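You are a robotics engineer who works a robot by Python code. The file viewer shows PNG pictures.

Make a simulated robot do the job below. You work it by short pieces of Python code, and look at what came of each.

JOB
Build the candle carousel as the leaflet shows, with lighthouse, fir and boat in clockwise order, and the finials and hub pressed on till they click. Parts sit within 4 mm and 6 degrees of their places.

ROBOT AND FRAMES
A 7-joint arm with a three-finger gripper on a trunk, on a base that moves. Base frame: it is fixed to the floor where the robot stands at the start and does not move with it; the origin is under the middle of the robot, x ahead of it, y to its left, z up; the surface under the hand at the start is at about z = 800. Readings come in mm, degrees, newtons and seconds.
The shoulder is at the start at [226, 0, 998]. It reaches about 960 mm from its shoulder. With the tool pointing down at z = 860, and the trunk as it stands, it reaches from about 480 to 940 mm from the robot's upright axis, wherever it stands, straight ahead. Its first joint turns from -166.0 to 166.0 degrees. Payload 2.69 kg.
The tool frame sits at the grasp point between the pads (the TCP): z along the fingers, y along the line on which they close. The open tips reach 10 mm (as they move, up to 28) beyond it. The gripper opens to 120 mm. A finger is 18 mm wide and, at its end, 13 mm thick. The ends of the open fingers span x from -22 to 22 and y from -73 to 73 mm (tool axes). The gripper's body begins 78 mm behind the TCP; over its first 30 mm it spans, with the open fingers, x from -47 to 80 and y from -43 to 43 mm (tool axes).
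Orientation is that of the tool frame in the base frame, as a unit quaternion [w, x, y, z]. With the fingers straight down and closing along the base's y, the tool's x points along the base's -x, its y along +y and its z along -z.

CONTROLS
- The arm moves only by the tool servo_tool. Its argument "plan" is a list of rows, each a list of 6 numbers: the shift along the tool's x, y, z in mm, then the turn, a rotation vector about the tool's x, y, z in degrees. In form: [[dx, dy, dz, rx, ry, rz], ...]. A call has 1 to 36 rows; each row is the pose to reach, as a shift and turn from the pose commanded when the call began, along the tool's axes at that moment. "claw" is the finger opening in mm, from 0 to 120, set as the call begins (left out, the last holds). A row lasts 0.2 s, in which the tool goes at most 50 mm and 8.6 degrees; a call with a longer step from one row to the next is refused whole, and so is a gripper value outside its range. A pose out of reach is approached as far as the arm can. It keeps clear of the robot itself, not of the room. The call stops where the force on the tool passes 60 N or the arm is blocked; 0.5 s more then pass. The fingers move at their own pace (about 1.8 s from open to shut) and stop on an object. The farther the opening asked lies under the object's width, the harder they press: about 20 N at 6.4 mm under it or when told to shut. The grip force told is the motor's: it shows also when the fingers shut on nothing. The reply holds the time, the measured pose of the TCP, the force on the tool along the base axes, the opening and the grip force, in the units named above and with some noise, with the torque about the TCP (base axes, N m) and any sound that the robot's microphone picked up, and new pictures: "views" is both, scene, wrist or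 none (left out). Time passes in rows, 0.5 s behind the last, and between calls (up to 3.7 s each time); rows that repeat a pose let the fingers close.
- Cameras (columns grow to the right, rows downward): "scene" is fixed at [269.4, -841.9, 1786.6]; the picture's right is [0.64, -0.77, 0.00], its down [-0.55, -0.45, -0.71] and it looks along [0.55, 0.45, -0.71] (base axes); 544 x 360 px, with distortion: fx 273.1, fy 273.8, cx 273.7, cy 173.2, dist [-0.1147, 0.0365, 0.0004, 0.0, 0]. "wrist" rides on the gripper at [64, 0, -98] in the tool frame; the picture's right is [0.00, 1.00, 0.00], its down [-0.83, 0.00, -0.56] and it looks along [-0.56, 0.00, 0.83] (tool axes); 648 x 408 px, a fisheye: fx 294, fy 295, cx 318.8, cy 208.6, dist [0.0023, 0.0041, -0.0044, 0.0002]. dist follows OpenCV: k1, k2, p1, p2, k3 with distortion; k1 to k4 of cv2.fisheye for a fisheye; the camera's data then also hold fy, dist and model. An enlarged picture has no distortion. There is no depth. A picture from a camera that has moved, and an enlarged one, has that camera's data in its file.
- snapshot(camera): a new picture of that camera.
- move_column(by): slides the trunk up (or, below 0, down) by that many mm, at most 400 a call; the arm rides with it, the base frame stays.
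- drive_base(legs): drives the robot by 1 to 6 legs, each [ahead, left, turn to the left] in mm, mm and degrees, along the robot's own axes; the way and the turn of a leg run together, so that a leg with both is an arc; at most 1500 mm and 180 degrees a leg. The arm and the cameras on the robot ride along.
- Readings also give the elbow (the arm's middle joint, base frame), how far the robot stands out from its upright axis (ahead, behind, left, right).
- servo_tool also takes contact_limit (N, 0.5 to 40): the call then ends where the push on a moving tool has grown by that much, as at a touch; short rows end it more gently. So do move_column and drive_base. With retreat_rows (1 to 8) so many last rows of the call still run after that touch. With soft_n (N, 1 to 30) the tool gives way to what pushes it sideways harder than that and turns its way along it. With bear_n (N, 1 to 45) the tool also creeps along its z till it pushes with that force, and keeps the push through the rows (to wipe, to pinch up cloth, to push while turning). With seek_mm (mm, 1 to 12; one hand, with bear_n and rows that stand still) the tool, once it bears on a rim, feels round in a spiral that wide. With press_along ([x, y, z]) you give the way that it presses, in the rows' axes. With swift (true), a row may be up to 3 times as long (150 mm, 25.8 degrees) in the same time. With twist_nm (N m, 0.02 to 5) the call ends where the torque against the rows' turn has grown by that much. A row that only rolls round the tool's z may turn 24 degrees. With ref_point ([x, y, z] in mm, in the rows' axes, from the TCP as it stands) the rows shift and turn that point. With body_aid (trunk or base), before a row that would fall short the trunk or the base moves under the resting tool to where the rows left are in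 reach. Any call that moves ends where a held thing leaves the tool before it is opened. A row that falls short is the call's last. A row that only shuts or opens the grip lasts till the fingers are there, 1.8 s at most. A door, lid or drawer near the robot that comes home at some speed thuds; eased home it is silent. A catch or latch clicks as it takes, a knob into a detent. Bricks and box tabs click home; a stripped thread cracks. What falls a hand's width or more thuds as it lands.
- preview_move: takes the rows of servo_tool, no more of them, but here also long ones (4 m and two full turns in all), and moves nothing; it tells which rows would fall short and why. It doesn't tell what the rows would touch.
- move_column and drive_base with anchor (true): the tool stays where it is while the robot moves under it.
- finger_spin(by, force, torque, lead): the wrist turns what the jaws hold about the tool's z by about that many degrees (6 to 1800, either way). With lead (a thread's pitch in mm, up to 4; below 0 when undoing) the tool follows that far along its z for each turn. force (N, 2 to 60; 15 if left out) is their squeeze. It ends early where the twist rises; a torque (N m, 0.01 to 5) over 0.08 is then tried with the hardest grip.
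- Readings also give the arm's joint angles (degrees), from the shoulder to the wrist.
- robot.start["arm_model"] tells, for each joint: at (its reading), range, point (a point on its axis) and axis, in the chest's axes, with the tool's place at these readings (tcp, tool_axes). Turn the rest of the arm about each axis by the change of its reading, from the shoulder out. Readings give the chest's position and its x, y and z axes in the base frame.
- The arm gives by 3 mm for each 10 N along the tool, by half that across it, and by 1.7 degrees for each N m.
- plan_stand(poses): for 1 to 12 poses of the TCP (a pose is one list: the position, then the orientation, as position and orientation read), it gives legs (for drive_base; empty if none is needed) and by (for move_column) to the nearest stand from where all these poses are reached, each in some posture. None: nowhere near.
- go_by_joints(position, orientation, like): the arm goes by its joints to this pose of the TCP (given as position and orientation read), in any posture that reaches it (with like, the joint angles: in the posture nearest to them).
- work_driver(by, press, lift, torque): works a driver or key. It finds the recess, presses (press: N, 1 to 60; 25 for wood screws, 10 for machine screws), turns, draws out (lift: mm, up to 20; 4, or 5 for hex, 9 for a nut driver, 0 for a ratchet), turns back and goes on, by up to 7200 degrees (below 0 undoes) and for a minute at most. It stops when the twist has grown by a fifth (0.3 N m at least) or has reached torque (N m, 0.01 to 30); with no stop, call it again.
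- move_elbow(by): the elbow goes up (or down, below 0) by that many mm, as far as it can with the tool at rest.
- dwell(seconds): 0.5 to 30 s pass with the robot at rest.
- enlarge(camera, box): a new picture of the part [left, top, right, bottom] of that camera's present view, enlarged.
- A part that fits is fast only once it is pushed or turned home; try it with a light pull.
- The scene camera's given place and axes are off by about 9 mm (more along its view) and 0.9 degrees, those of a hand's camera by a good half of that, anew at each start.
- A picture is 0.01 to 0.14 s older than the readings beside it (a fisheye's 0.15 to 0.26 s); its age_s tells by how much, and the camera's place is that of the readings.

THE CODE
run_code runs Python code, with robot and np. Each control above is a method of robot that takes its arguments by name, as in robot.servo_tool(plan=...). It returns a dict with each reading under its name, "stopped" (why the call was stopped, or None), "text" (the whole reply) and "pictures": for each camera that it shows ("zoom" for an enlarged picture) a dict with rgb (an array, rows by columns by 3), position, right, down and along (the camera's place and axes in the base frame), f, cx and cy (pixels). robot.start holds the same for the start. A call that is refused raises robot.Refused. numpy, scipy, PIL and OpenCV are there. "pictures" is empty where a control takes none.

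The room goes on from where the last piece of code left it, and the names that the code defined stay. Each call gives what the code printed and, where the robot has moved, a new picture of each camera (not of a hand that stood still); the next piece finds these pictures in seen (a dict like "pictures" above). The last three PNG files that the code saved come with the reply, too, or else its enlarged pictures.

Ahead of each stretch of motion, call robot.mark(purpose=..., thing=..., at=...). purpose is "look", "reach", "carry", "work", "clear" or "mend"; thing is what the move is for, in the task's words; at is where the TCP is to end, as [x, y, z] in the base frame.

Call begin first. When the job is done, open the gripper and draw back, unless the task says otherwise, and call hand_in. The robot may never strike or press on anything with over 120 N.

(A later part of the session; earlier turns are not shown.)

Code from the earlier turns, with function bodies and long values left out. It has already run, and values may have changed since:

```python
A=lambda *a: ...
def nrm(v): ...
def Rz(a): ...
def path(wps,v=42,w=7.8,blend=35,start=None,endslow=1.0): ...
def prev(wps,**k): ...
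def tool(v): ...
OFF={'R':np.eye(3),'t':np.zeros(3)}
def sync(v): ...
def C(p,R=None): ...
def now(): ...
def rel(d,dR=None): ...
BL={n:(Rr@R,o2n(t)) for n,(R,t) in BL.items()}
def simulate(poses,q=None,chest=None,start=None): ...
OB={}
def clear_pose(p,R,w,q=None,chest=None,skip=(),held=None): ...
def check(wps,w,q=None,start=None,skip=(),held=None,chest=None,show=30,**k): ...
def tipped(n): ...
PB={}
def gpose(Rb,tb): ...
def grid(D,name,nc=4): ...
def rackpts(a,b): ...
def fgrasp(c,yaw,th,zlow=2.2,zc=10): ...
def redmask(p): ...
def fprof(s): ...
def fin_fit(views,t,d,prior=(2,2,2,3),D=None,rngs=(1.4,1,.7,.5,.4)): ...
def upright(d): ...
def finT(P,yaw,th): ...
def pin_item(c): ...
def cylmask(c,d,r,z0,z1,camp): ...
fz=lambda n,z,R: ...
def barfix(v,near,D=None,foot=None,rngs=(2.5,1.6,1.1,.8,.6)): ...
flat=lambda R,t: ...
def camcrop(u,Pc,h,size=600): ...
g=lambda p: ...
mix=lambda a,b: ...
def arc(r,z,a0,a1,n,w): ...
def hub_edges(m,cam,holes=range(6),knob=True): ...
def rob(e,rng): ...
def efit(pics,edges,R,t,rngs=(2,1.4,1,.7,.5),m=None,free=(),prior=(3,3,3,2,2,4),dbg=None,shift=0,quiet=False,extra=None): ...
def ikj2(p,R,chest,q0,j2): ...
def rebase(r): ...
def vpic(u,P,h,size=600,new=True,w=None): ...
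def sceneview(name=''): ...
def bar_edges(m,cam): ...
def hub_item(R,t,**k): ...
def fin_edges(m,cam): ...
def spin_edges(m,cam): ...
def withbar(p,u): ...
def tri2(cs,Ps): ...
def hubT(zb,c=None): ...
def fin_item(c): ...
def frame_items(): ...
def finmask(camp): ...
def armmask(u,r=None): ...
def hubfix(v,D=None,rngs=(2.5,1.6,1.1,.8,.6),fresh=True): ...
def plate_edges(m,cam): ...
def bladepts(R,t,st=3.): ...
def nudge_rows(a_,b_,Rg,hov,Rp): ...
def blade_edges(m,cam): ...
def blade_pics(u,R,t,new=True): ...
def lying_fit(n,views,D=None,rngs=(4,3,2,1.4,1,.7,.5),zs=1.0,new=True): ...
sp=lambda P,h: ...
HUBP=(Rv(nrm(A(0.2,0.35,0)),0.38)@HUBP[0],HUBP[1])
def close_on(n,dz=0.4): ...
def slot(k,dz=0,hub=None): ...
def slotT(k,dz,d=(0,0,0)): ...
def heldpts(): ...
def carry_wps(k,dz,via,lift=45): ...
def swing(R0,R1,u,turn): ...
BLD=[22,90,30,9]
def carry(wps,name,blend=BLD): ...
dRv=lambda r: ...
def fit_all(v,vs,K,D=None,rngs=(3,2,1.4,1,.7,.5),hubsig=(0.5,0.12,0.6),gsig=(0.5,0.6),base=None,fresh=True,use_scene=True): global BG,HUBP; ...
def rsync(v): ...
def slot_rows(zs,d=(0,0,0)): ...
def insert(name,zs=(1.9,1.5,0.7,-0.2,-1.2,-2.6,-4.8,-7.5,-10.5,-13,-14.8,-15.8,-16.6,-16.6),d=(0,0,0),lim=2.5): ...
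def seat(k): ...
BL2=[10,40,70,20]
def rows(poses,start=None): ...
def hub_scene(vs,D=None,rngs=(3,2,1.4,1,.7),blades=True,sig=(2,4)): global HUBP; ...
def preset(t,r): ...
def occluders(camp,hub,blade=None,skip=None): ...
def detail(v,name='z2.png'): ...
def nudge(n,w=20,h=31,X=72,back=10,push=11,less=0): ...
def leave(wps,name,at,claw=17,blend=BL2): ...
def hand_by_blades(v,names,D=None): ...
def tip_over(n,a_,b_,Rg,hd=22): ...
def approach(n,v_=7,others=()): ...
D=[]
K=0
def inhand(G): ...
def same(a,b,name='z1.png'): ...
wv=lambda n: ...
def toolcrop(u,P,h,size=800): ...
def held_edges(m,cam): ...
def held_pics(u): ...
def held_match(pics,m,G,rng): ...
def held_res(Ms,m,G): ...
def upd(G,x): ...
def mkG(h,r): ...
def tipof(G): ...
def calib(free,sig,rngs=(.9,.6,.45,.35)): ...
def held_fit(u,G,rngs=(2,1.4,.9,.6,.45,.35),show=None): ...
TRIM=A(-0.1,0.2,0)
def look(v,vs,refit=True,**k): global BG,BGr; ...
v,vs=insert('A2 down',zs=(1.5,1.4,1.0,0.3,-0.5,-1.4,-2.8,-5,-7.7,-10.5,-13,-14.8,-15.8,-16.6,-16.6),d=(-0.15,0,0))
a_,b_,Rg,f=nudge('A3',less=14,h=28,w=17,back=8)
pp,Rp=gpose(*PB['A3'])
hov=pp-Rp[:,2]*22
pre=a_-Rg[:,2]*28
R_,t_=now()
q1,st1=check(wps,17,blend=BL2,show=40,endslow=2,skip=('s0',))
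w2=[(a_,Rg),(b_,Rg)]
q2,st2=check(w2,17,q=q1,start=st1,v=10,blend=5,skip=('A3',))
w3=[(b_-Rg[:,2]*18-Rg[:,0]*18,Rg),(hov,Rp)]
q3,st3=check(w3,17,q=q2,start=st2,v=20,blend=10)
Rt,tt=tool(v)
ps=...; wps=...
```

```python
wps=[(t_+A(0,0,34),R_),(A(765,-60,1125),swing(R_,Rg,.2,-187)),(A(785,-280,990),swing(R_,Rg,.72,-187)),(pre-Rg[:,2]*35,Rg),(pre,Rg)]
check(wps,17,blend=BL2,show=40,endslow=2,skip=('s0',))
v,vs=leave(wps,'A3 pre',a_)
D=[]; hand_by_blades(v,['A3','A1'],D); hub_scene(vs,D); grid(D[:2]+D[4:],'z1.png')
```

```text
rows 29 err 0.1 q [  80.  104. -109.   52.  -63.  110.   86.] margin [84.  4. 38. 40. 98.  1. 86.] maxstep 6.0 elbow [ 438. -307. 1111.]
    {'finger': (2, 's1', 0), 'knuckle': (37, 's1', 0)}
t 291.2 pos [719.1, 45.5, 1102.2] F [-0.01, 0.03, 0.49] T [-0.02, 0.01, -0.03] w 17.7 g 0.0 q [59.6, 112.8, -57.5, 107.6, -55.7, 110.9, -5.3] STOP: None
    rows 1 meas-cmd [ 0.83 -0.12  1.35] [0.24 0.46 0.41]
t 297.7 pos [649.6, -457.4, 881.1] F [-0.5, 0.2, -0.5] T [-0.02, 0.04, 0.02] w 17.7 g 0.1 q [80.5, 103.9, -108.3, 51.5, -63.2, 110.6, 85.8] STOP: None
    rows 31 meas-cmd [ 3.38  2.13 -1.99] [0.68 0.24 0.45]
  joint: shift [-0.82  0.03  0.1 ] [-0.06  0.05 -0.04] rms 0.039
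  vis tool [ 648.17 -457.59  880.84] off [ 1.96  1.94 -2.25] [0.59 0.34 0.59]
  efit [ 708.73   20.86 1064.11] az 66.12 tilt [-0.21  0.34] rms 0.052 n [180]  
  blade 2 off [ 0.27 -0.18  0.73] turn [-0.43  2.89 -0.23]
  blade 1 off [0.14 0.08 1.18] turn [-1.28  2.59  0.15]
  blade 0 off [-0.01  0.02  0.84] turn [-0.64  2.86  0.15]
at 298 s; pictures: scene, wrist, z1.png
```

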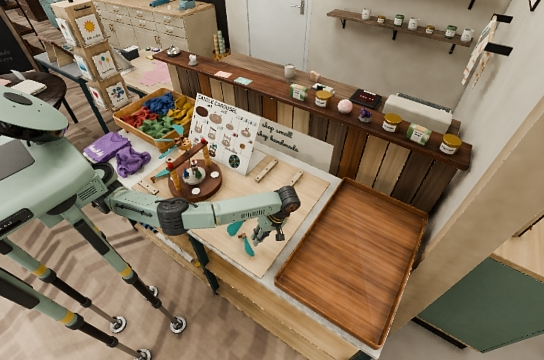

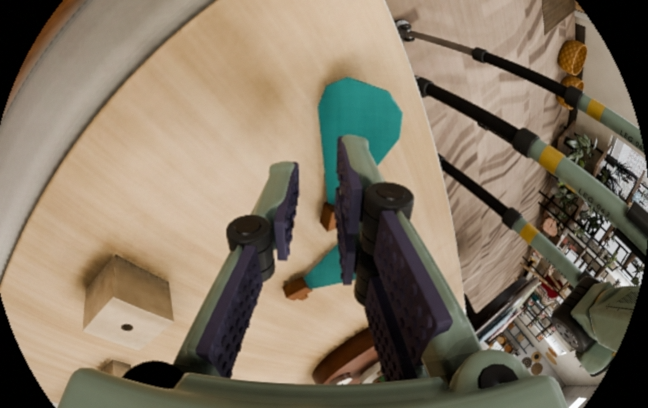

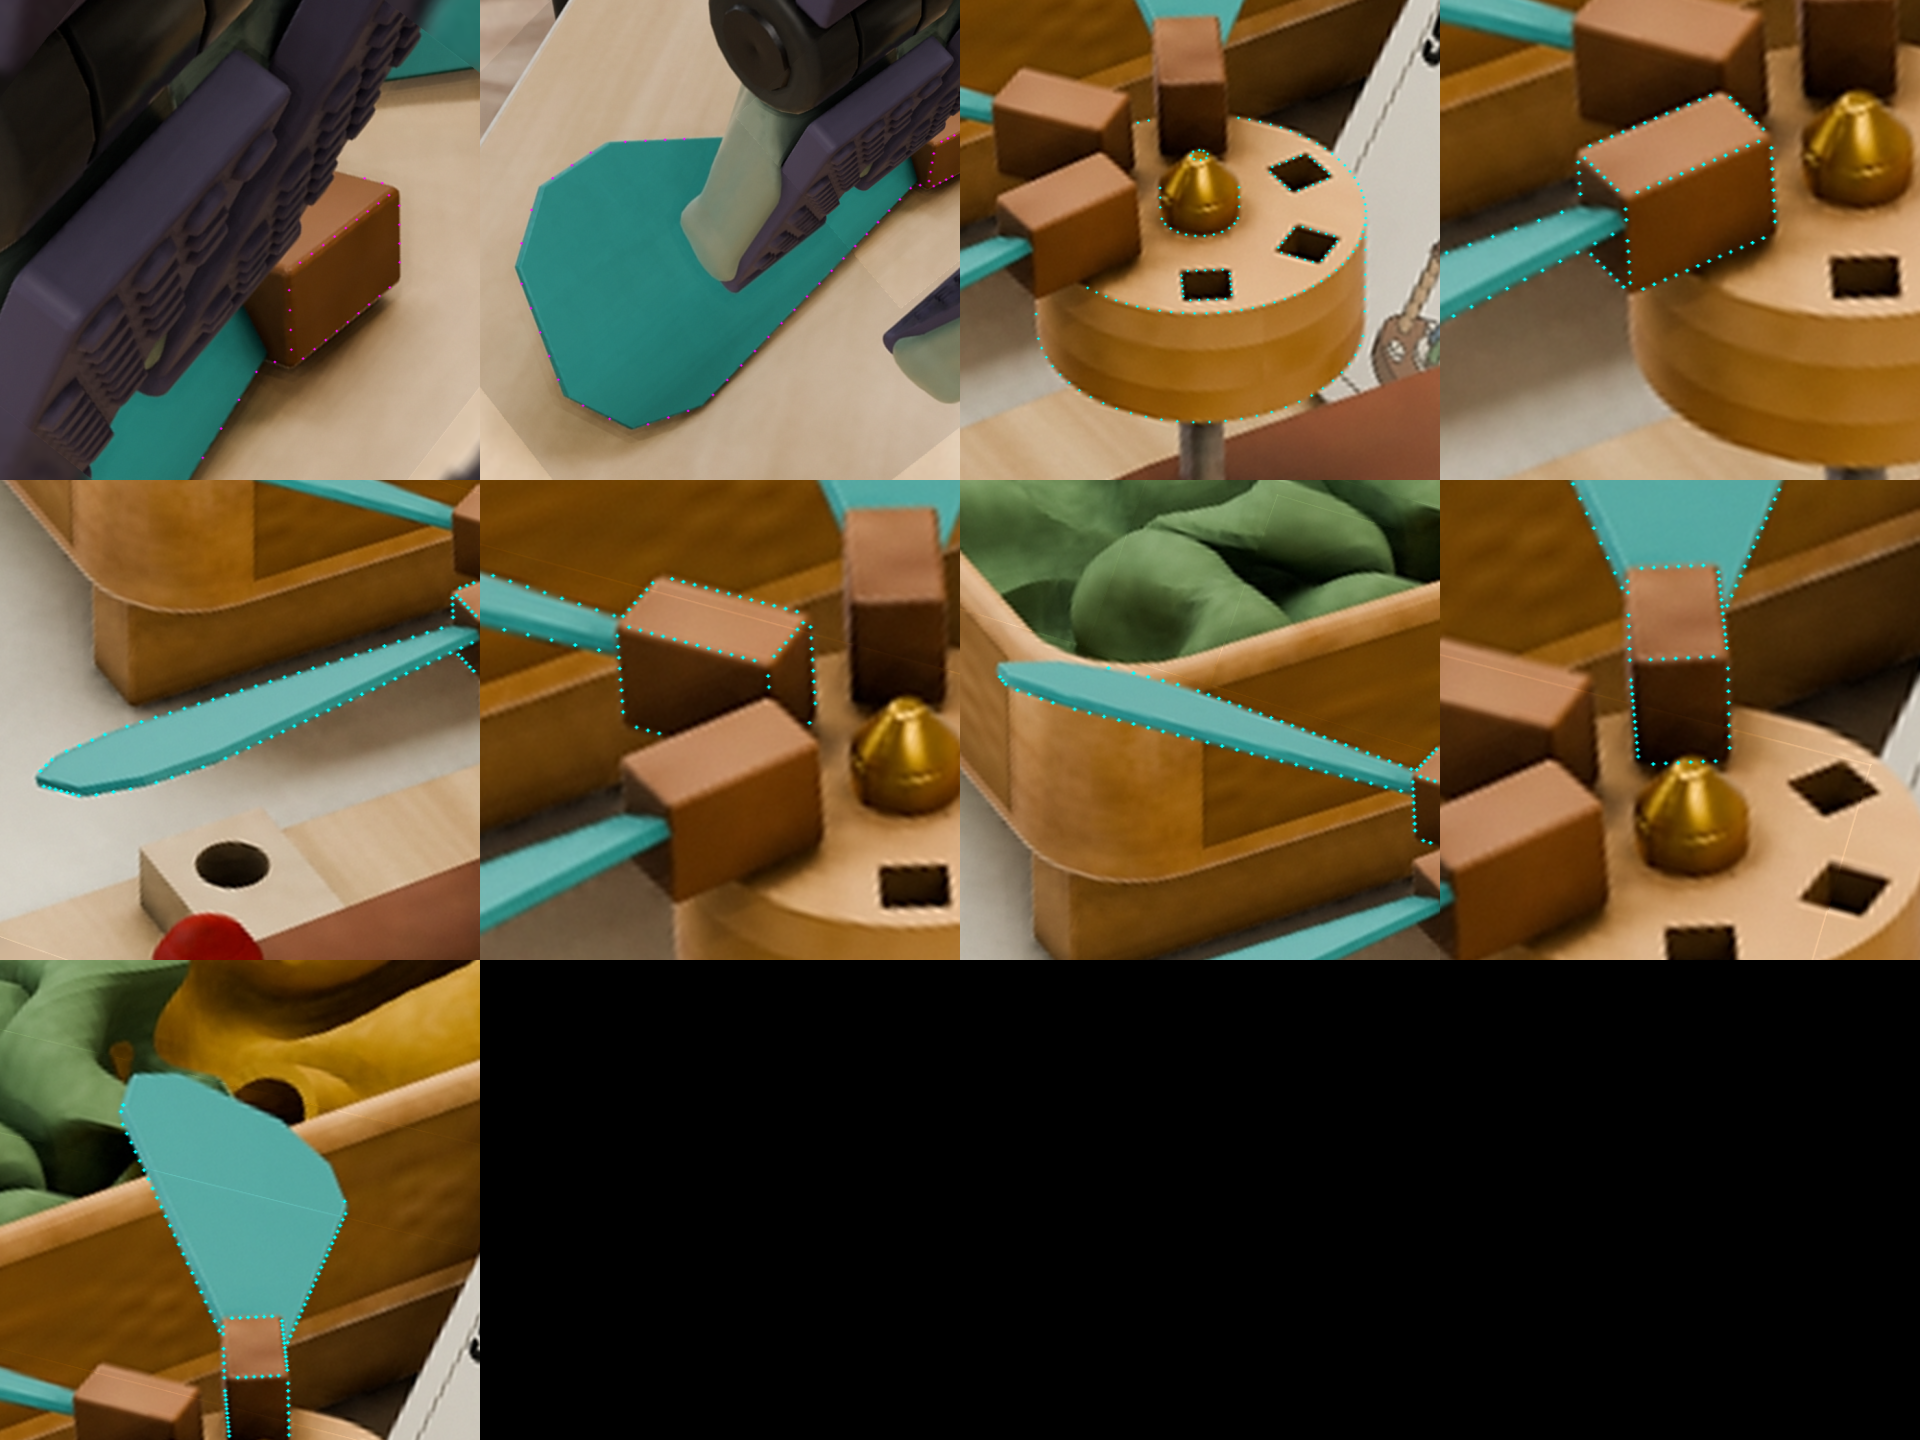

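```python
import inspect
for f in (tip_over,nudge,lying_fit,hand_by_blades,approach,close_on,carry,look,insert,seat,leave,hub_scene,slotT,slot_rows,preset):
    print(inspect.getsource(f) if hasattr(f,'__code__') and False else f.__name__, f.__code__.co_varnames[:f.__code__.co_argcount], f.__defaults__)
v,vs=tip_over('A3',a_,b_,Rg)
```

```text
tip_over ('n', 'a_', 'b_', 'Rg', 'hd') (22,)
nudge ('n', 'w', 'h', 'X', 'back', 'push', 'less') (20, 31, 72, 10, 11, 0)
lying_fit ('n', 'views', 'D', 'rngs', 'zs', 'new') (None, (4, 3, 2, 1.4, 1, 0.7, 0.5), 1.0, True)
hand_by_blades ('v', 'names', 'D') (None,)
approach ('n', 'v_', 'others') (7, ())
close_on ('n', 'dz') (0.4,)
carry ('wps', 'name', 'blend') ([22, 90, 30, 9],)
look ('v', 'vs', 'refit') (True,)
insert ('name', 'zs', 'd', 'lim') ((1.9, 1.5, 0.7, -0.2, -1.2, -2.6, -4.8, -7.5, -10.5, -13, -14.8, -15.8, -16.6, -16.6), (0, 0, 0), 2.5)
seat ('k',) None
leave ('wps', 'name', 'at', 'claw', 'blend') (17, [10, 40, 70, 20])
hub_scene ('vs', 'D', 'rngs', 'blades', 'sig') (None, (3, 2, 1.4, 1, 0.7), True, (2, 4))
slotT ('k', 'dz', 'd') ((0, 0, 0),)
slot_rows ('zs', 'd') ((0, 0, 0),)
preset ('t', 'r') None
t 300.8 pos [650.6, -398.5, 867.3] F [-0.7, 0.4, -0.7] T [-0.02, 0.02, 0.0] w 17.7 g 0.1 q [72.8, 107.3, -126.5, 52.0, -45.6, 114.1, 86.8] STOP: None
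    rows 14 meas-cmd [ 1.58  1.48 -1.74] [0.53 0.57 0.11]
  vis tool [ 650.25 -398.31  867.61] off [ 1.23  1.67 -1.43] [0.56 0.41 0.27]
at 301 s; pictures: scene, wrist, z2.png
```

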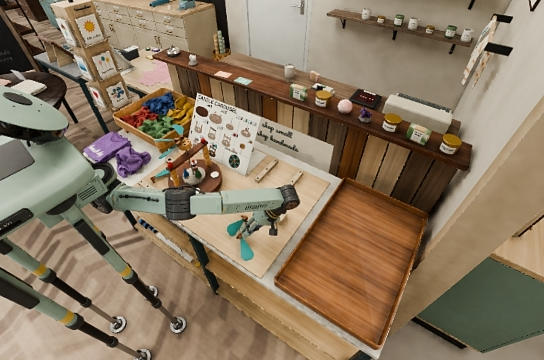

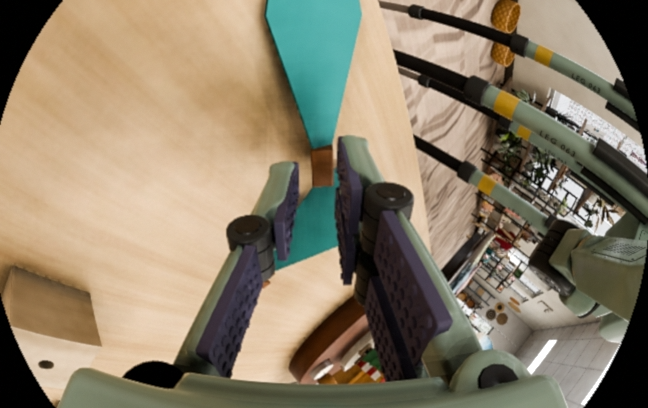

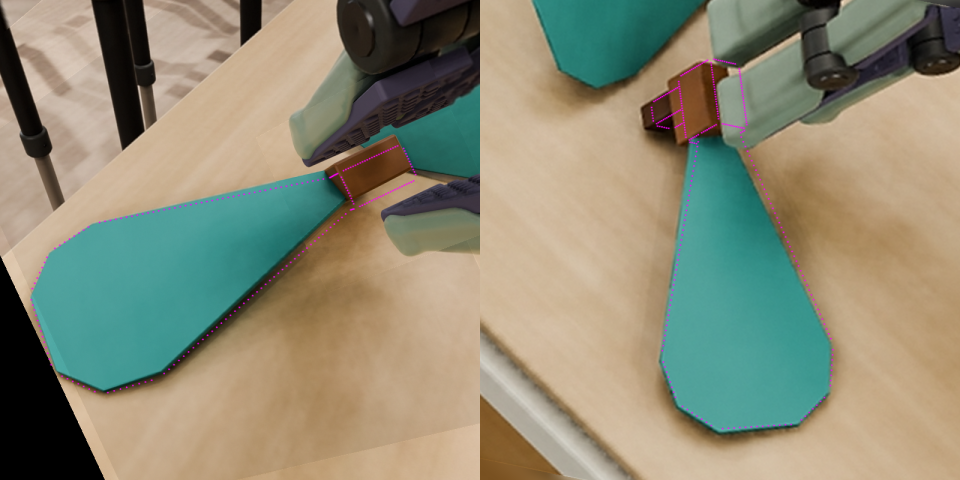

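```python
print(PB['A3'])
D=[]
lying_fit('A3',[vs],D,zs=0.2)
print(PB['A3'])
hand_by_blades(v,['A3','A1'])
```

```text
(array([[-0.5 ,  0.72,  0.48],
       [-0.85, -0.31, -0.43],
       [-0.16, -0.62,  0.77]]), array([ 627.41, -366.75,  824.08]))
  efit [ 624.04 -365.89  824.19] az -118.71 tilt [ 27.38 -23.97] rms 0.033 n [67, 71]  
   up [-0.17 -0.61  0.77] height err 0.01
(array([[-0.47,  0.74,  0.48],
       [-0.86, -0.28, -0.42],
       [-0.18, -0.61,  0.77]]), array([ 624.04, -365.89,  824.19]))
  joint: shift [-0.57 -0.69 -1.05] [-0.01 -0.    0.02] rms 0.05
  vis tool [ 649.69 -398.99  866.56] off [ 0.67  0.99 -2.48] [0.55 0.41 0.29]
at 301 s; pictures: 1524_zoom.png, 1525_zoom.png, 1526_zoom.png
```

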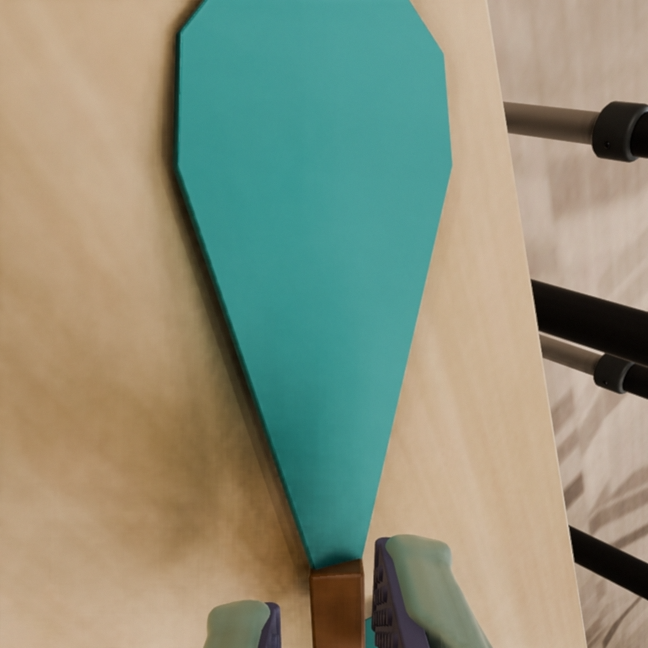

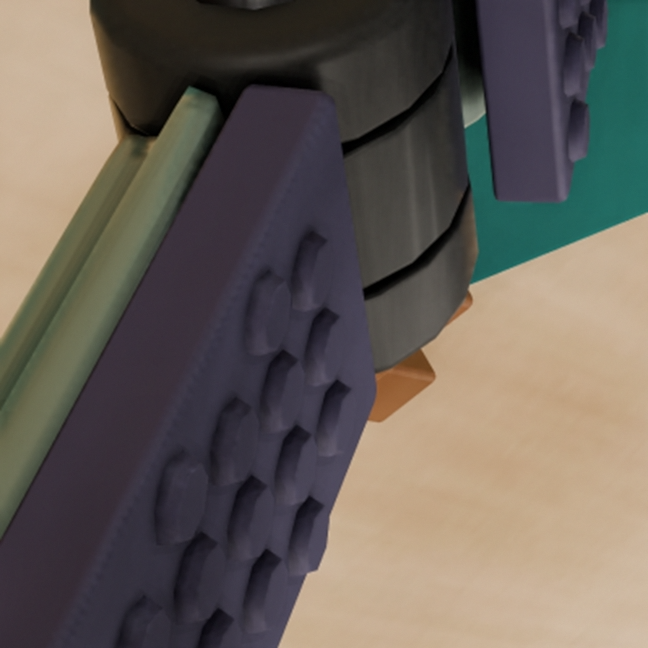

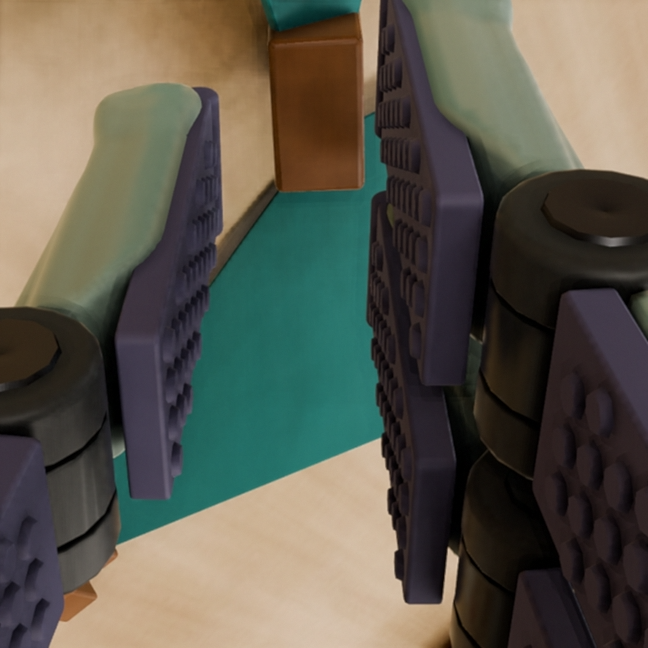

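```python
v=approach('A3',others=['A1'])
```

```text
t 302.5 pos [637.4, -386.9, 852.5] F [0.1, 0.5, -0.3] T [0.01, -0.02, -0.05] w 20.3 g 0.0 q [76.4, 108.5, -125.7, 60.2, -45.8, 109.6, 87.2] STOP: None
    rows 7 meas-cmd [ 0.9   1.7  -0.12] [0.32 0.64 0.35]
  joint: shift [-0.22 -0.34 -1.2 ] [ 0.01 -0.02  0.06] rms 0.054
  vis tool [ 637.04 -387.24  851.51] off [ 0.54  1.36 -1.11] [0.4  0.47 0.53]
hand in the blade frame, off by [-0.5  -1.04  0.85] [-0.03 -0.27  0.09]
at 303 s; pictures: scene, wrist, z1.png
```

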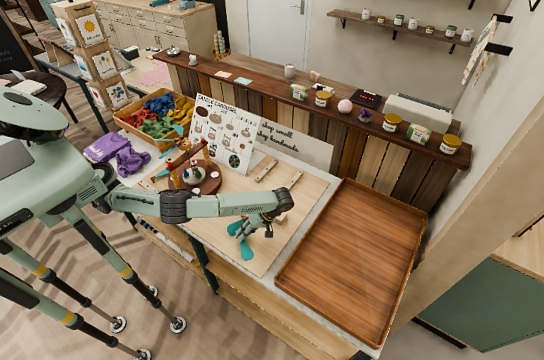

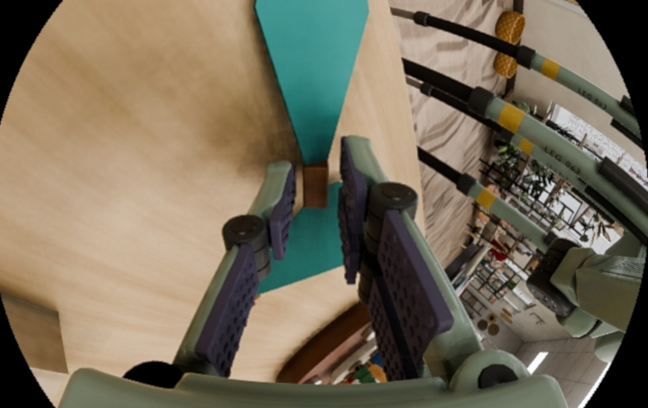

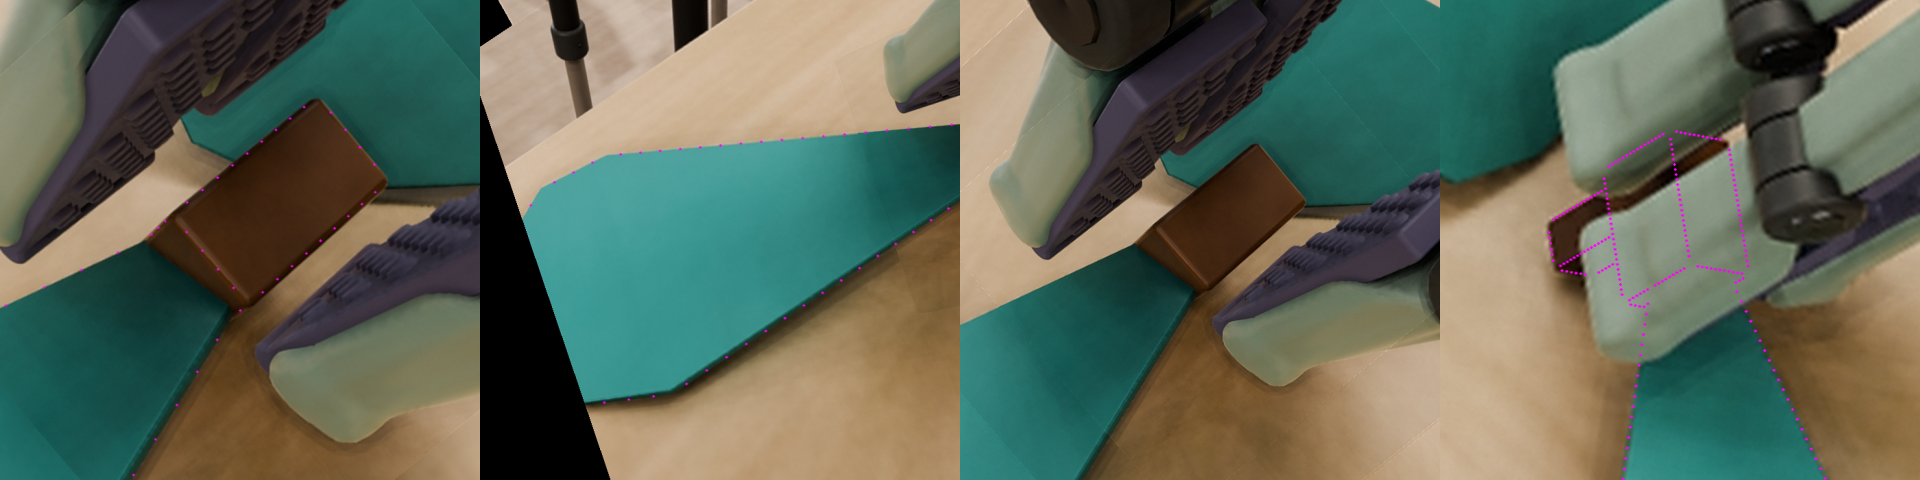

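```python
import dis,io
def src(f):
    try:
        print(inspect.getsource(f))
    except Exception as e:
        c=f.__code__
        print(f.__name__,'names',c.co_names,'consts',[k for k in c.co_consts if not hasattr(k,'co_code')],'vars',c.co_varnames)
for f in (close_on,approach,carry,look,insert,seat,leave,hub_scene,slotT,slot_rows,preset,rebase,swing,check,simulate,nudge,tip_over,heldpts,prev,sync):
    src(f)
```

```text
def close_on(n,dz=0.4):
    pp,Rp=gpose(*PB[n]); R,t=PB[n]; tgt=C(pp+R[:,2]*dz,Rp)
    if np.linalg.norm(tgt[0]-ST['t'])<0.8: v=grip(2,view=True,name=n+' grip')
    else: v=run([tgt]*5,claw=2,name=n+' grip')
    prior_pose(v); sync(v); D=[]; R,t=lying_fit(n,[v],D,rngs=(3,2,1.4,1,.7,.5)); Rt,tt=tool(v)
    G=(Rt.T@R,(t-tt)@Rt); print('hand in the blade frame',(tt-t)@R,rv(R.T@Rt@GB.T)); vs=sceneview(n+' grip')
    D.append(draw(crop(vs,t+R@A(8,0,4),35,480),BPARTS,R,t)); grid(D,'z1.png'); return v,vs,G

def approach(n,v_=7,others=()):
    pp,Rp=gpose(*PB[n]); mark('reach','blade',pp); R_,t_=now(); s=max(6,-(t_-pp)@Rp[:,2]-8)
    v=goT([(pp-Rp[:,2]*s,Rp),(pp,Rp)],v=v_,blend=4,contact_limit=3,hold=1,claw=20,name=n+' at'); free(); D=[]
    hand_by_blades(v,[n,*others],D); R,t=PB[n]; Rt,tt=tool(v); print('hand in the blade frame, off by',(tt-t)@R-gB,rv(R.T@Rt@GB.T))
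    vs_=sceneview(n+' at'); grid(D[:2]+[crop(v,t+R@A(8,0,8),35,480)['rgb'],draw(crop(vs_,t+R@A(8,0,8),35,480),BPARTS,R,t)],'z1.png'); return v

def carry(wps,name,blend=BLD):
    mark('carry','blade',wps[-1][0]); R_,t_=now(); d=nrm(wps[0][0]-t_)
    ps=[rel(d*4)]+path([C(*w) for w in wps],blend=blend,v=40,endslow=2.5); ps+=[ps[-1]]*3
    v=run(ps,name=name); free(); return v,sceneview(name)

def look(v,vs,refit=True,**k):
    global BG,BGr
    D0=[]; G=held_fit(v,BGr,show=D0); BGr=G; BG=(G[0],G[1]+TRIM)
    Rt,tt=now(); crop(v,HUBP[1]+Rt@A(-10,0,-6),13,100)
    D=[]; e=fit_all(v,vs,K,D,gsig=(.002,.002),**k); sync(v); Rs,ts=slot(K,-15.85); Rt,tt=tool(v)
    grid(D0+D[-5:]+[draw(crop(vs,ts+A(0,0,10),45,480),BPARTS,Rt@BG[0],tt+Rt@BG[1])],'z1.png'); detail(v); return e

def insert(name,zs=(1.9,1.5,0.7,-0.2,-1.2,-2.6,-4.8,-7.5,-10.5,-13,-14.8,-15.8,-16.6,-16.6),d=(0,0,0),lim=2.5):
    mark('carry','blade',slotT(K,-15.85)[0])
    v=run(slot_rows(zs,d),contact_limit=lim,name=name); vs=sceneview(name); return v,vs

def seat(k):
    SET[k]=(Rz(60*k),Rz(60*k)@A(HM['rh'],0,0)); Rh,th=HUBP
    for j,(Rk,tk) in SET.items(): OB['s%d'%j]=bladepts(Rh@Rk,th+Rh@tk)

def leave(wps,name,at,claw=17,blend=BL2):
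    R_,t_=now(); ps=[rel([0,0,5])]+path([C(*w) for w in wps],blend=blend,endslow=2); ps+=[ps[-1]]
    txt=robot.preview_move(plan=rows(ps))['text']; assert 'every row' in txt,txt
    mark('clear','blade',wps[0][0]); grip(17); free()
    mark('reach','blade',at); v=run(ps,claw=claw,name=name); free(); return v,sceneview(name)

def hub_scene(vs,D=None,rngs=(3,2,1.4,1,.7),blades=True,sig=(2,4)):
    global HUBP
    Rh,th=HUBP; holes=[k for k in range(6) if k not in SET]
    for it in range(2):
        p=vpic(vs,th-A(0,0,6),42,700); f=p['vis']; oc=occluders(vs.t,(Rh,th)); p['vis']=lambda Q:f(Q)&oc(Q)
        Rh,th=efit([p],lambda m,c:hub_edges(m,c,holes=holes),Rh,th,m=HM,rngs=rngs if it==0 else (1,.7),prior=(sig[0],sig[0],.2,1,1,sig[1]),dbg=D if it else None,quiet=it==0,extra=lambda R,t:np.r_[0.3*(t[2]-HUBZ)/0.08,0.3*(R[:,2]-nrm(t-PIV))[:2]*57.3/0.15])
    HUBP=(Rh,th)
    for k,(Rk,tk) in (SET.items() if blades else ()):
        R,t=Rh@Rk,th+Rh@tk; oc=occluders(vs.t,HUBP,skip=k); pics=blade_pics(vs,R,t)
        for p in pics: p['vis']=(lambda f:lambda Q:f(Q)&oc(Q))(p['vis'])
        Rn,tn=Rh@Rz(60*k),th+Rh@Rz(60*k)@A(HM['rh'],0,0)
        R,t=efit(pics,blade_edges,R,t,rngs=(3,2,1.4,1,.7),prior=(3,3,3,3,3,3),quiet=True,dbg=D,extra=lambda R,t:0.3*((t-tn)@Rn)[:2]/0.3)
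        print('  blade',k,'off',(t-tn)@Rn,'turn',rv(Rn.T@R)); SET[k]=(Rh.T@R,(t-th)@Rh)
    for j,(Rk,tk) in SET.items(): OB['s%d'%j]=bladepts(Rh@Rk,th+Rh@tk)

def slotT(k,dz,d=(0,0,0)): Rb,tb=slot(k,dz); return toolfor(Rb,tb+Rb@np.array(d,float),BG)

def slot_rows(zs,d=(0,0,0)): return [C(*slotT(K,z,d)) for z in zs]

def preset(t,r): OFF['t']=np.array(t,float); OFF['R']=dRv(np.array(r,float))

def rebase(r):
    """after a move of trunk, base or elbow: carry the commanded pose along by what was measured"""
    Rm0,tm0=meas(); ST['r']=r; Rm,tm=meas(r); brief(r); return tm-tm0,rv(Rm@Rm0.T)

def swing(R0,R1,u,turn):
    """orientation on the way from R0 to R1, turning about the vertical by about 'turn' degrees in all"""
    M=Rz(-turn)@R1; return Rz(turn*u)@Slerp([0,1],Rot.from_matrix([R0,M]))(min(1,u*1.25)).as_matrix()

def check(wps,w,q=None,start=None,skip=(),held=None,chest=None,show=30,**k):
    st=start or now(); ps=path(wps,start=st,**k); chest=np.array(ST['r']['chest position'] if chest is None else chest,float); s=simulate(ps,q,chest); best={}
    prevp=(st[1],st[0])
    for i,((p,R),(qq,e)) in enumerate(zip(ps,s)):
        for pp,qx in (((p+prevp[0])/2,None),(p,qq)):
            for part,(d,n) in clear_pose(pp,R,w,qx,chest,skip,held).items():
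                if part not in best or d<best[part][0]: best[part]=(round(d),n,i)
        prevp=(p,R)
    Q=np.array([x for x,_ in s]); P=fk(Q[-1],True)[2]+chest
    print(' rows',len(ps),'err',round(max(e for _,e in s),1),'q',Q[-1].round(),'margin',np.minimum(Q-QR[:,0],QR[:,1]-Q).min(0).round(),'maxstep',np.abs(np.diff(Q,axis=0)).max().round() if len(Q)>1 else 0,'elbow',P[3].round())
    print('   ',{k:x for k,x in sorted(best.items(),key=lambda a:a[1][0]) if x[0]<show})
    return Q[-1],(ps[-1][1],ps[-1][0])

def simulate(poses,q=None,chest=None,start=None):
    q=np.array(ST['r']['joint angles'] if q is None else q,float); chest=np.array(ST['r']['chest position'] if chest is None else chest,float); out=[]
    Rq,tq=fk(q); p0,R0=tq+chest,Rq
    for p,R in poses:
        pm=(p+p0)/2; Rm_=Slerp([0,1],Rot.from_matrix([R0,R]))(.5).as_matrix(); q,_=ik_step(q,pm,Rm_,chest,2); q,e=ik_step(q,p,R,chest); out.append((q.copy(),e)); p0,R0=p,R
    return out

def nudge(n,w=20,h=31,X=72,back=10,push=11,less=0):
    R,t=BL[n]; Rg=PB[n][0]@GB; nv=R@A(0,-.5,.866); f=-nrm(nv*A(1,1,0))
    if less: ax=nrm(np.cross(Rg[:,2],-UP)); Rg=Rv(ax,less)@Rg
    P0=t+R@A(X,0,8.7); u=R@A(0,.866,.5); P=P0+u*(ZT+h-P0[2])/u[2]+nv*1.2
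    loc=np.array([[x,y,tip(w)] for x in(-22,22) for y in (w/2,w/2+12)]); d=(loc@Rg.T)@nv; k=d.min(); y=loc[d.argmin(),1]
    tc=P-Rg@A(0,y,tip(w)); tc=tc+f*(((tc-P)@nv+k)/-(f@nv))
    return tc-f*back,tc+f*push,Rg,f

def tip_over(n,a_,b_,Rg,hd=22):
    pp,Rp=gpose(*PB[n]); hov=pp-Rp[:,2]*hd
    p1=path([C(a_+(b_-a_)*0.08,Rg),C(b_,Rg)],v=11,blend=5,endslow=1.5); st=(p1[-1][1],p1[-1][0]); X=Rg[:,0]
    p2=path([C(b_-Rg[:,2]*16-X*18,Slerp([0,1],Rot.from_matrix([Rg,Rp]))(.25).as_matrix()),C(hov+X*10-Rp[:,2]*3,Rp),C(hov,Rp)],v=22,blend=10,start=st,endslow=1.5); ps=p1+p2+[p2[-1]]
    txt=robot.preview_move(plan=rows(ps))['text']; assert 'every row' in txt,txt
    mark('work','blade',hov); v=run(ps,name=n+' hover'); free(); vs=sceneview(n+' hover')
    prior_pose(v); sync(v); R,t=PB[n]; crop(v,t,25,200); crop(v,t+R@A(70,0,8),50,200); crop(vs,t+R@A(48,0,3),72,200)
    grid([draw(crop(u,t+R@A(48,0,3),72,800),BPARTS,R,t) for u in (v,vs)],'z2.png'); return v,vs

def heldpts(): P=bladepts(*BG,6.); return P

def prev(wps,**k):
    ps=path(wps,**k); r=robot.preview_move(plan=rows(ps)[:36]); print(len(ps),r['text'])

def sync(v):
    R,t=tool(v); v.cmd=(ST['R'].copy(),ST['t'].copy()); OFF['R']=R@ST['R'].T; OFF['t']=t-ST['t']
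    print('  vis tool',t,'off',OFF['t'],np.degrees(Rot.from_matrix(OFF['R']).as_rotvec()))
at 303 s; pictures: none, as the robot has not moved
```

```python
v,vs,BG=close_on('A3',0.4); print(BG)
```

```text
t 303.6 pos [636.5, -387.5, 851.1] F [0.01, 0.28, 0.36] T [0.03, 0.01, 0.03] w 12.0 g 20.1 q [76.3, 108.4, -125.7, 60.2, -45.9, 109.6, 87.2] STOP: None
    rows 5 meas-cmd [-0.32  1.64 -0.45] [0.24 0.62 0.55]
  vis tool [ 637.29 -387.23  850.48] off [ 0.47  1.9  -1.08] [0.29 0.48 0.7 ]
  efit [ 624.73 -365.49  824.21] az -119.41 tilt [ 26.76 -24.48] rms 0.046 n [23, 50]  
   up [-0.18 -0.61  0.77] height err 0.02
hand in the blade frame [ 7.8  -0.35 35.49] [-0.35 -0.91  0.4 ]
(array([[ 1.  ,  0.01,  0.02],
       [ 0.01, -1.  ,  0.01],
       [ 0.02, -0.01, -1.  ]]), array([-8.35, -0.62, 35.36]))
at 304 s; pictures: scene, wrist, z1.png
```

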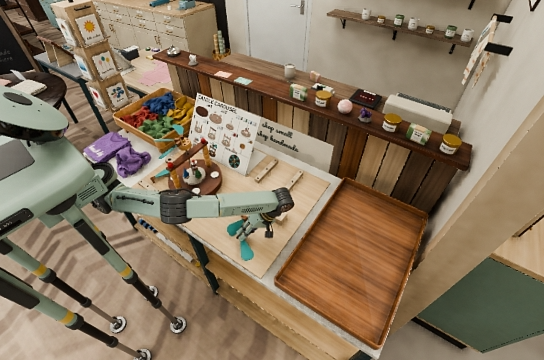

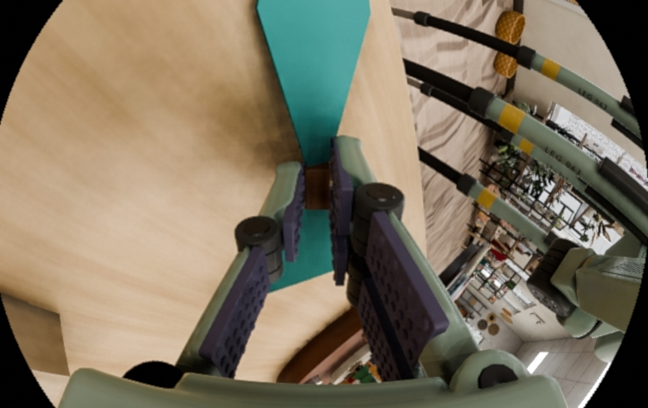

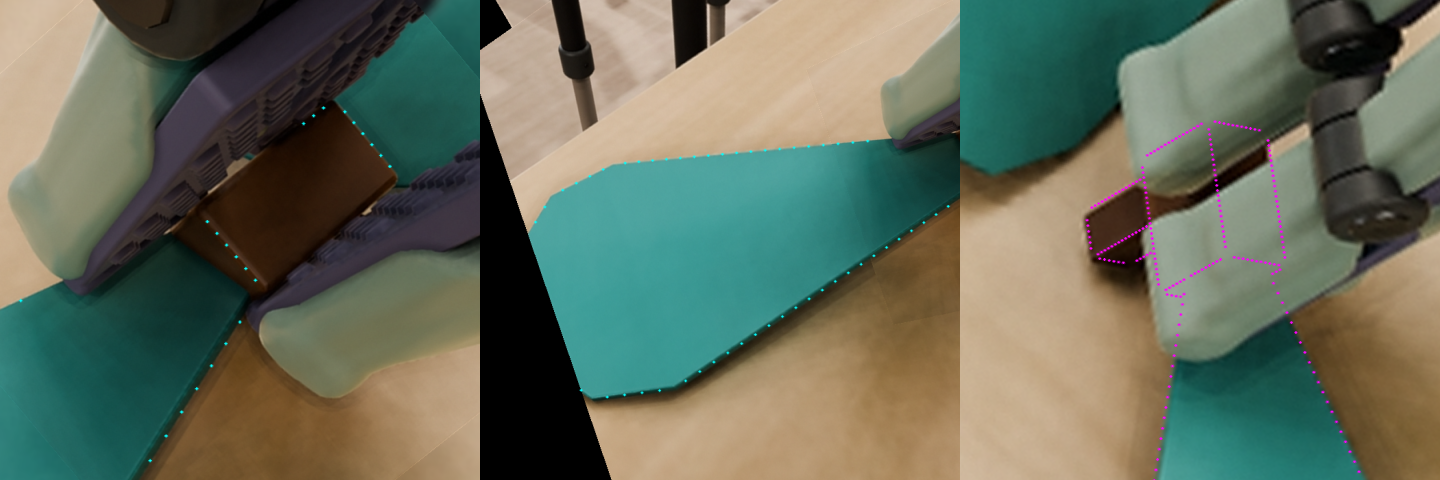

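```python
OB.pop('A3'); K=5; BGr=BG; print(TRIM, OB.keys())
R_,t_=now(); off_keep=(OFF['t'].copy(),OFF['R'].copy())
Pt,Rt2=slotT(K,5); turn=127
print(Pt, np.degrees(np.arctan2(Rt2[1,0],Rt2[0,0])), np.degrees(np.arctan2(R_[1,0],R_[0,0])))
wps=[(t_+A(6,0,45),R_),(A(770,-250,1070),swing(R_,Rt2,.5,turn)),(Pt+A(25,-55,28),swing(R_,Rt2,.93,turn)),(Pt+A(0,0,18),Rt2),(Pt,Rt2)]
check(wps,12,held=heldpts(),blend=BLD,show=45)
prev([C(*w) for w in wps],blend=BLD)
```

```text
[-0.1  0.2  0. ] dict_keys(['spindle', 'plate', 'base', 'leaflet', 'tnr', 'tnl', 'tfr', 'tfl', 'post1', 'L', 'F', 'B', 'cloth', 'crate', 'post2', 'rack1', 'rack2', 'bar', 'ledge', 'finf', 'finn', 'A1', 'B1', 'hub', 'rblock', 's2', 's1', 's0'])
[ 737.18   23.92 1120.54] 6.527185380740489 -118.52644574001754
 rows 20 err 0.0 q [ 66. 123. -63. 104. -52. 104.  44.] margin [ 88.   0.  22.  43. 104.   2.  85.] maxstep 6.0 elbow [ 494. -222. 1244.]
    {'held': (5, 'hub', 19), 'finger': (12, 's0', 19), 'knuckle': (40, 'table', 0)}
20 would fall short: row 11, 12, 13, 14, 15, 16, 17, 18, 19 (row 11: the arm would meet the robot's body; short by 19.0 mm and 5.0 degrees; another posture of the arm reaches the last pose; with body_aid the robot looks for a place from which the rows are in reach)
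at 304 s; pictures: scene, wrist
```

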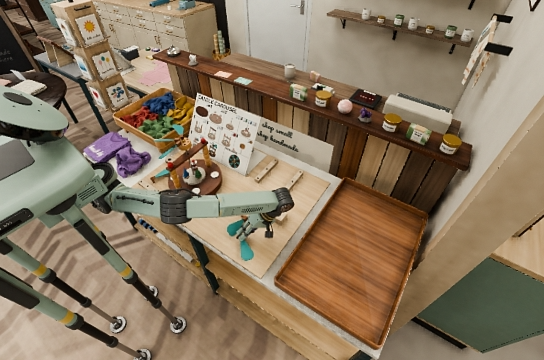

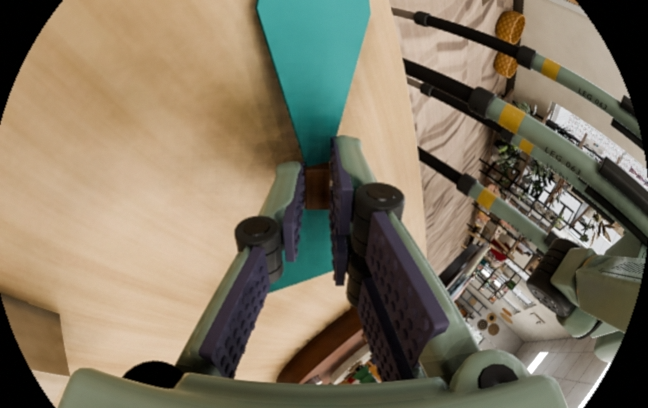

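```python
def tryp(wps,blend=BLD,w=12,held=None,verbose=False):
    ps=path([C(*w_) for w_ in wps],blend=blend); txt=robot.preview_move(plan=rows(ps)[:36])['text']
    if verbose:
        for (p,R),(q,e) in zip(ps,simulate(ps)): print(p.round(),q.round(),round(e,1))
    return len(ps),txt[:150]
print(tryp(wps,verbose=True))
for via in [A(790,-290,1010),A(820,-260,1050),A(760,-300,1040),A(830,-300,1000)]:
    for u in (.35,.5,.65):
        w2=[(t_+A(8,0,45),R_),(via,swing(R_,Rt2,u,turn)),(Pt+A(35,-60,24),swing(R_,Rt2,.93,turn)),(Pt+A(0,0,18),Rt2),(Pt,Rt2)]
        print(via,u,tryp(w2))
```

```text
[ 639. -389.  866.] [  76.  109. -125.   60.  -45.  110.   87.] 0.1
[ 647. -384.  899.] [  76.  112. -124.   59.  -44.  113.   87.] 0.0
[ 661. -370.  921.] [  76.  115. -121.   64.  -45.  111.   84.] 0.0
[ 676. -353.  942.] [  75.  119. -119.   67.  -46.  110.   80.] 0.0
[ 691. -337.  963.] [  75.  121. -116.   71.  -47.  109.   77.] 0.0
[ 707. -320.  984.] [  74.  124. -113.   73.  -48.  108.   73.] 0.0
[ 722. -304. 1005.] [  75.  124. -106.   75.  -52.  109.   71.] 0.0
[ 736. -286. 1026.] [  75.  124. -100.   77.  -55.  109.   69.] 0.0
[ 748. -267. 1045.] [ 75. 124. -95.  79. -58. 110.  66.] 0.0
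[ 757. -246. 1061.] [ 76. 124. -89.  82. -60. 109.  64.] 0.0
[ 763. -220. 1077.] [ 75. 124. -85.  84. -60. 110.  61.] 0.0
[ 766. -192. 1091.] [ 75. 124. -81.  86. -60. 110.  57.] 0.0
[ 766. -162. 1103.] [ 74. 124. -77.  88. -59. 110.  55.] 0.0
[ 765. -131. 1115.] [ 74. 124. -73.  91. -57. 109.  52.] 0.0
[ 764. -100. 1126.] [ 73. 124. -70.  93. -56. 109.  49.] 0.0
[ 763.  -68. 1137.] [ 71. 124. -67.  94. -55. 109.  46.] 0.0
[ 760.  -37. 1145.] [ 69. 124. -64.  95. -54. 108.  43.] 0.0
[ 747.    0. 1144.] [ 67. 124. -62.  99. -52. 107.  43.] 0.0
[ 737.   22. 1132.] [ 66. 123. -62. 102. -52. 105.  44.] 0.0
[ 737.   22. 1122.] [ 67. 123. -62. 104. -52. 104.  44.] 0.0
(20, "would fall short: row 11, 12, 13, 14, 15, 16, 17, 18, 19 (row 11: the arm would meet the robot's body; short by 19.0 mm and 5.0 degrees; another postu")
[ 790. -290. 1010.] 0.35 (21, 'every row is in reach')
[ 790. -290. 1010.] 0.5 (21, 'every row is in reach')
[ 790. -290. 1010.] 0.65 (23, 'every row is in reach')
[ 820. -260. 1050.] 0.35 (21, 'every row is in reach')
[ 820. -260. 1050.] 0.5 (21, 'every row is in reach')
[ 820. -260. 1050.] 0.65 (22, 'every row is in reach')
[ 760. -300. 1040.] 0.35 (21, "would fall short: row 10, 11, 12, 13, 14, 15, 16, 17, 18, 19, 20, 21 (row 10: the arm would meet the robot's body; short by 27.0 mm and 8.0 degrees; a")
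[ 760. -300. 1040.] 0.5 (21, "would fall short: row 6 (row 6: the arm would meet the robot's body; short by 24.0 mm and 7.0 degrees; another posture of the arm reaches the last pos")
[ 760. -300. 1040.] 0.65 (23, 'every row is in reach')
[ 830. -300. 1000.] 0.35 (21, 'every row is in reach')
[ 830. -300. 1000.] 0.5 (21, 'every row is in reach')
[ 830. -300. 1000.] 0.65 (23, 'every row is in reach')
at 304 s; pictures: scene, wrist
```

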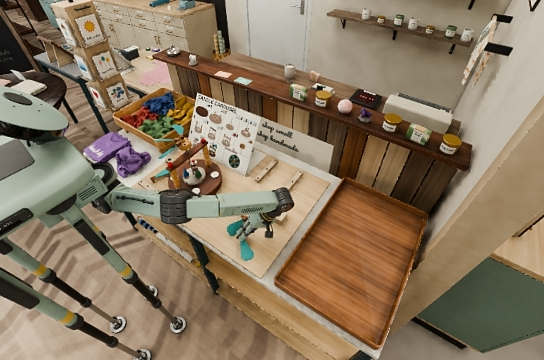

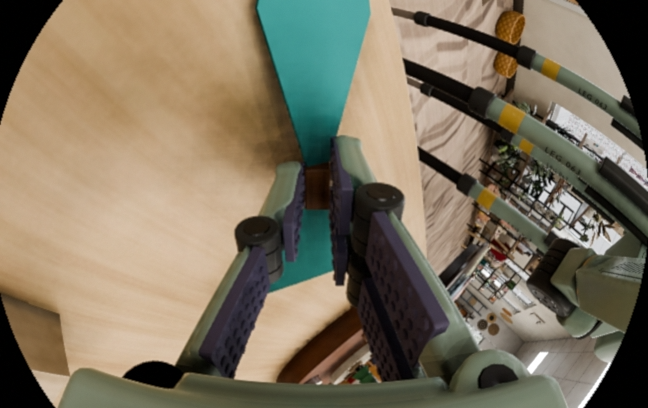

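```python
preset((2.5,0.3,-1),(0.3,0.55,0.3))
for via in (A(815,-275,1020),A(800,-290,1010)):
    wps=[(t_+A(10,0,45),R_),(via,swing(R_,Rt2,.5,turn)),(Pt+A(35,-60,24),swing(R_,Rt2,.93,turn)),(Pt+A(0,0,18),Rt2),(Pt,Rt2)]
    check(wps,12,held=heldpts(),blend=BLD,show=70); print(tryp(wps))
# clearance of held blade to leaflet along the path
ps=path(wps,blend=BLD,start=(R_,t_))
for i,(p,R) in enumerate(ps):
    print(i,p.round(),{k:(round(d),n) for k,(d,n) in clear_pose(p,R,12,None,None,(),heldpts()).items() if d<70})
```

```text
rows 21 err 0.1 q [ 66. 123. -63. 104. -52. 104.  44.] margin [ 88.   0.  22.  43. 104.   1.  85.] maxstep 6.0 elbow [ 493. -221. 1246.]
    {'held': (5, 'hub', 20), 'finger': (12, 's0', 20), 'knuckle': (40, 'table', 0), 'link': (51, 'table', 0)}
(21, 'every row is in reach')
 rows 21 err 0.1 q [ 66. 123. -63. 104. -52. 104.  44.] margin [ 88.   0.  22.  43. 104.   1.  85.] maxstep 6.0 elbow [ 493. -221. 1246.]
    {'held': (5, 'hub', 20), 'finger': (12, 's0', 20), 'knuckle': (40, 'table', 0), 'link': (51, 'table', 0)}
(21, 'every row is in reach')
0 [ 640. -387.  863.] {'finger': (19, 'table'), 'knuckle': (46, 'table'), 'link': (57, 'table'), 'held': (20, 'A1')}
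1 [ 651. -384.  895.] {'finger': (51, 'table'), 'held': (40, 'A1')}
2 [ 667. -375.  910.] {'finger': (62, 'A1'), 'held': (44, 'A1')}
3 [ 684. -364.  923.] {'finger': (70, 'A1'), 'held': (50, 'A1')}
4 [ 702. -352.  937.] {'held': (62, 'A1')}
5 [ 720. -341.  950.] {}
6 [ 737. -330.  963.] {}
7 [ 754. -318.  976.] {}
8 [ 767. -304.  989.] {}
9 [ 777. -289. 1002.] {}
10 [ 787. -268. 1018.] {}
11 [ 792. -238. 1037.] {}
12 [ 791. -204. 1056.] {}
13 [ 787. -169. 1074.] {}
14 [ 783. -134. 1092.] {}
15 [ 779. -100. 1111.] {}
16 [ 775.  -65. 1129.] {'finger': (69, 'hub'), 'held': (68, 'hub')}
17 [ 767.  -30. 1142.] {'finger': (56, 'hub'), 'held': (44, 'hub')}
18 [ 748.    5. 1140.] {'finger': (37, 's0'), 'held': (25, 'hub')}
19 [ 737.   24. 1130.] {'finger': (21, 's0'), 'knuckle': (63, 's0'), 'held': (9, 's0')}
20 [ 737.   24. 1121.] {'finger': (12, 's0'), 'knuckle': (54, 's0'), 'held': (5, 'hub')}
at 304 s; pictures: scene, wrist
```

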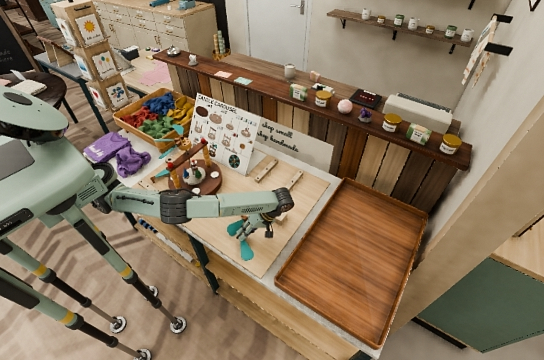

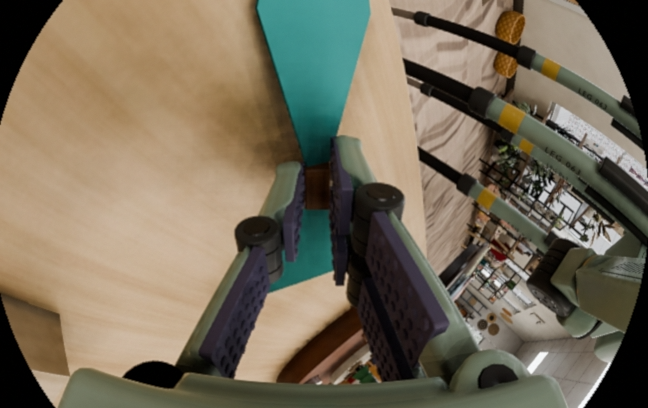

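```python
wps=[(t_+A(10,0,45),R_),(A(812,-278,1018),swing(R_,Rt2,.5,turn)),(Pt+A(35,-60,24),swing(R_,Rt2,.93,turn)),(Pt+A(0,0,18),Rt2),(Pt,Rt2)]
d=nrm(wps[0][0]-t_); ps=[rel(d*4)]+path([C(*w) for w in wps],blend=BLD,v=40,endslow=2.5); ps+=[ps[-1]]*3
txt=robot.preview_move(plan=rows(ps))['text']; print(txt); assert 'every row' in txt
v,vs=carry(wps,'A3 over')
BGr=BG; e=look(v,vs)
```

```text
every row is in reach
t 308.9 pos [736.4, 24.9, 1123.0] F [0.07, -0.05, -0.41] T [0.0, -0.01, 0.03] w 12.0 g 20.1 q [64.2, 119.4, -60.3, 103.3, -54.0, 107.5, 46.3] STOP: None
    rows 26 meas-cmd [1.72 1.28 1.46] [0.39 0.3  0.32]
  held [ 8.26 -0.05 35.67] [-0.61 -0.12  0.23] tip [-8.36 -0.63 51.5 ] rms 0.039
  pnp ['tnl', 'tfl', 'tfr', 'k1', 'k4'] ['k2:out'] d [ 1.39 -0.72  0.8  -0.2  -0.12 -0.12] res [2.18 1.05 0.51 0.04 0.01]
  !! doubtful ['tnl', 'tfl'] [ 1.79 -0.83  1.03]
  tool [ 0.61  0.8  -1.27 -0.24  0.15  0.05] hub [ 708.47   20.91 1064.11] 66.12 in hand [-0.  0.  0.  0. -0.  0.] [ 8.36  0.15 35.67] rms 0.083
  PEG TIP from the hole (out, ccw, up) [1.12 0.67 5.68] turn [ 0.29 -0.65  0.48]
  vis tool [ 737.87   25.15 1121.49] off [ 3.2   1.53 -0.05] [0.22 0.66 0.6 ]
at 309 s; pictures: scene, wrist, z1.png, z2.png
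```

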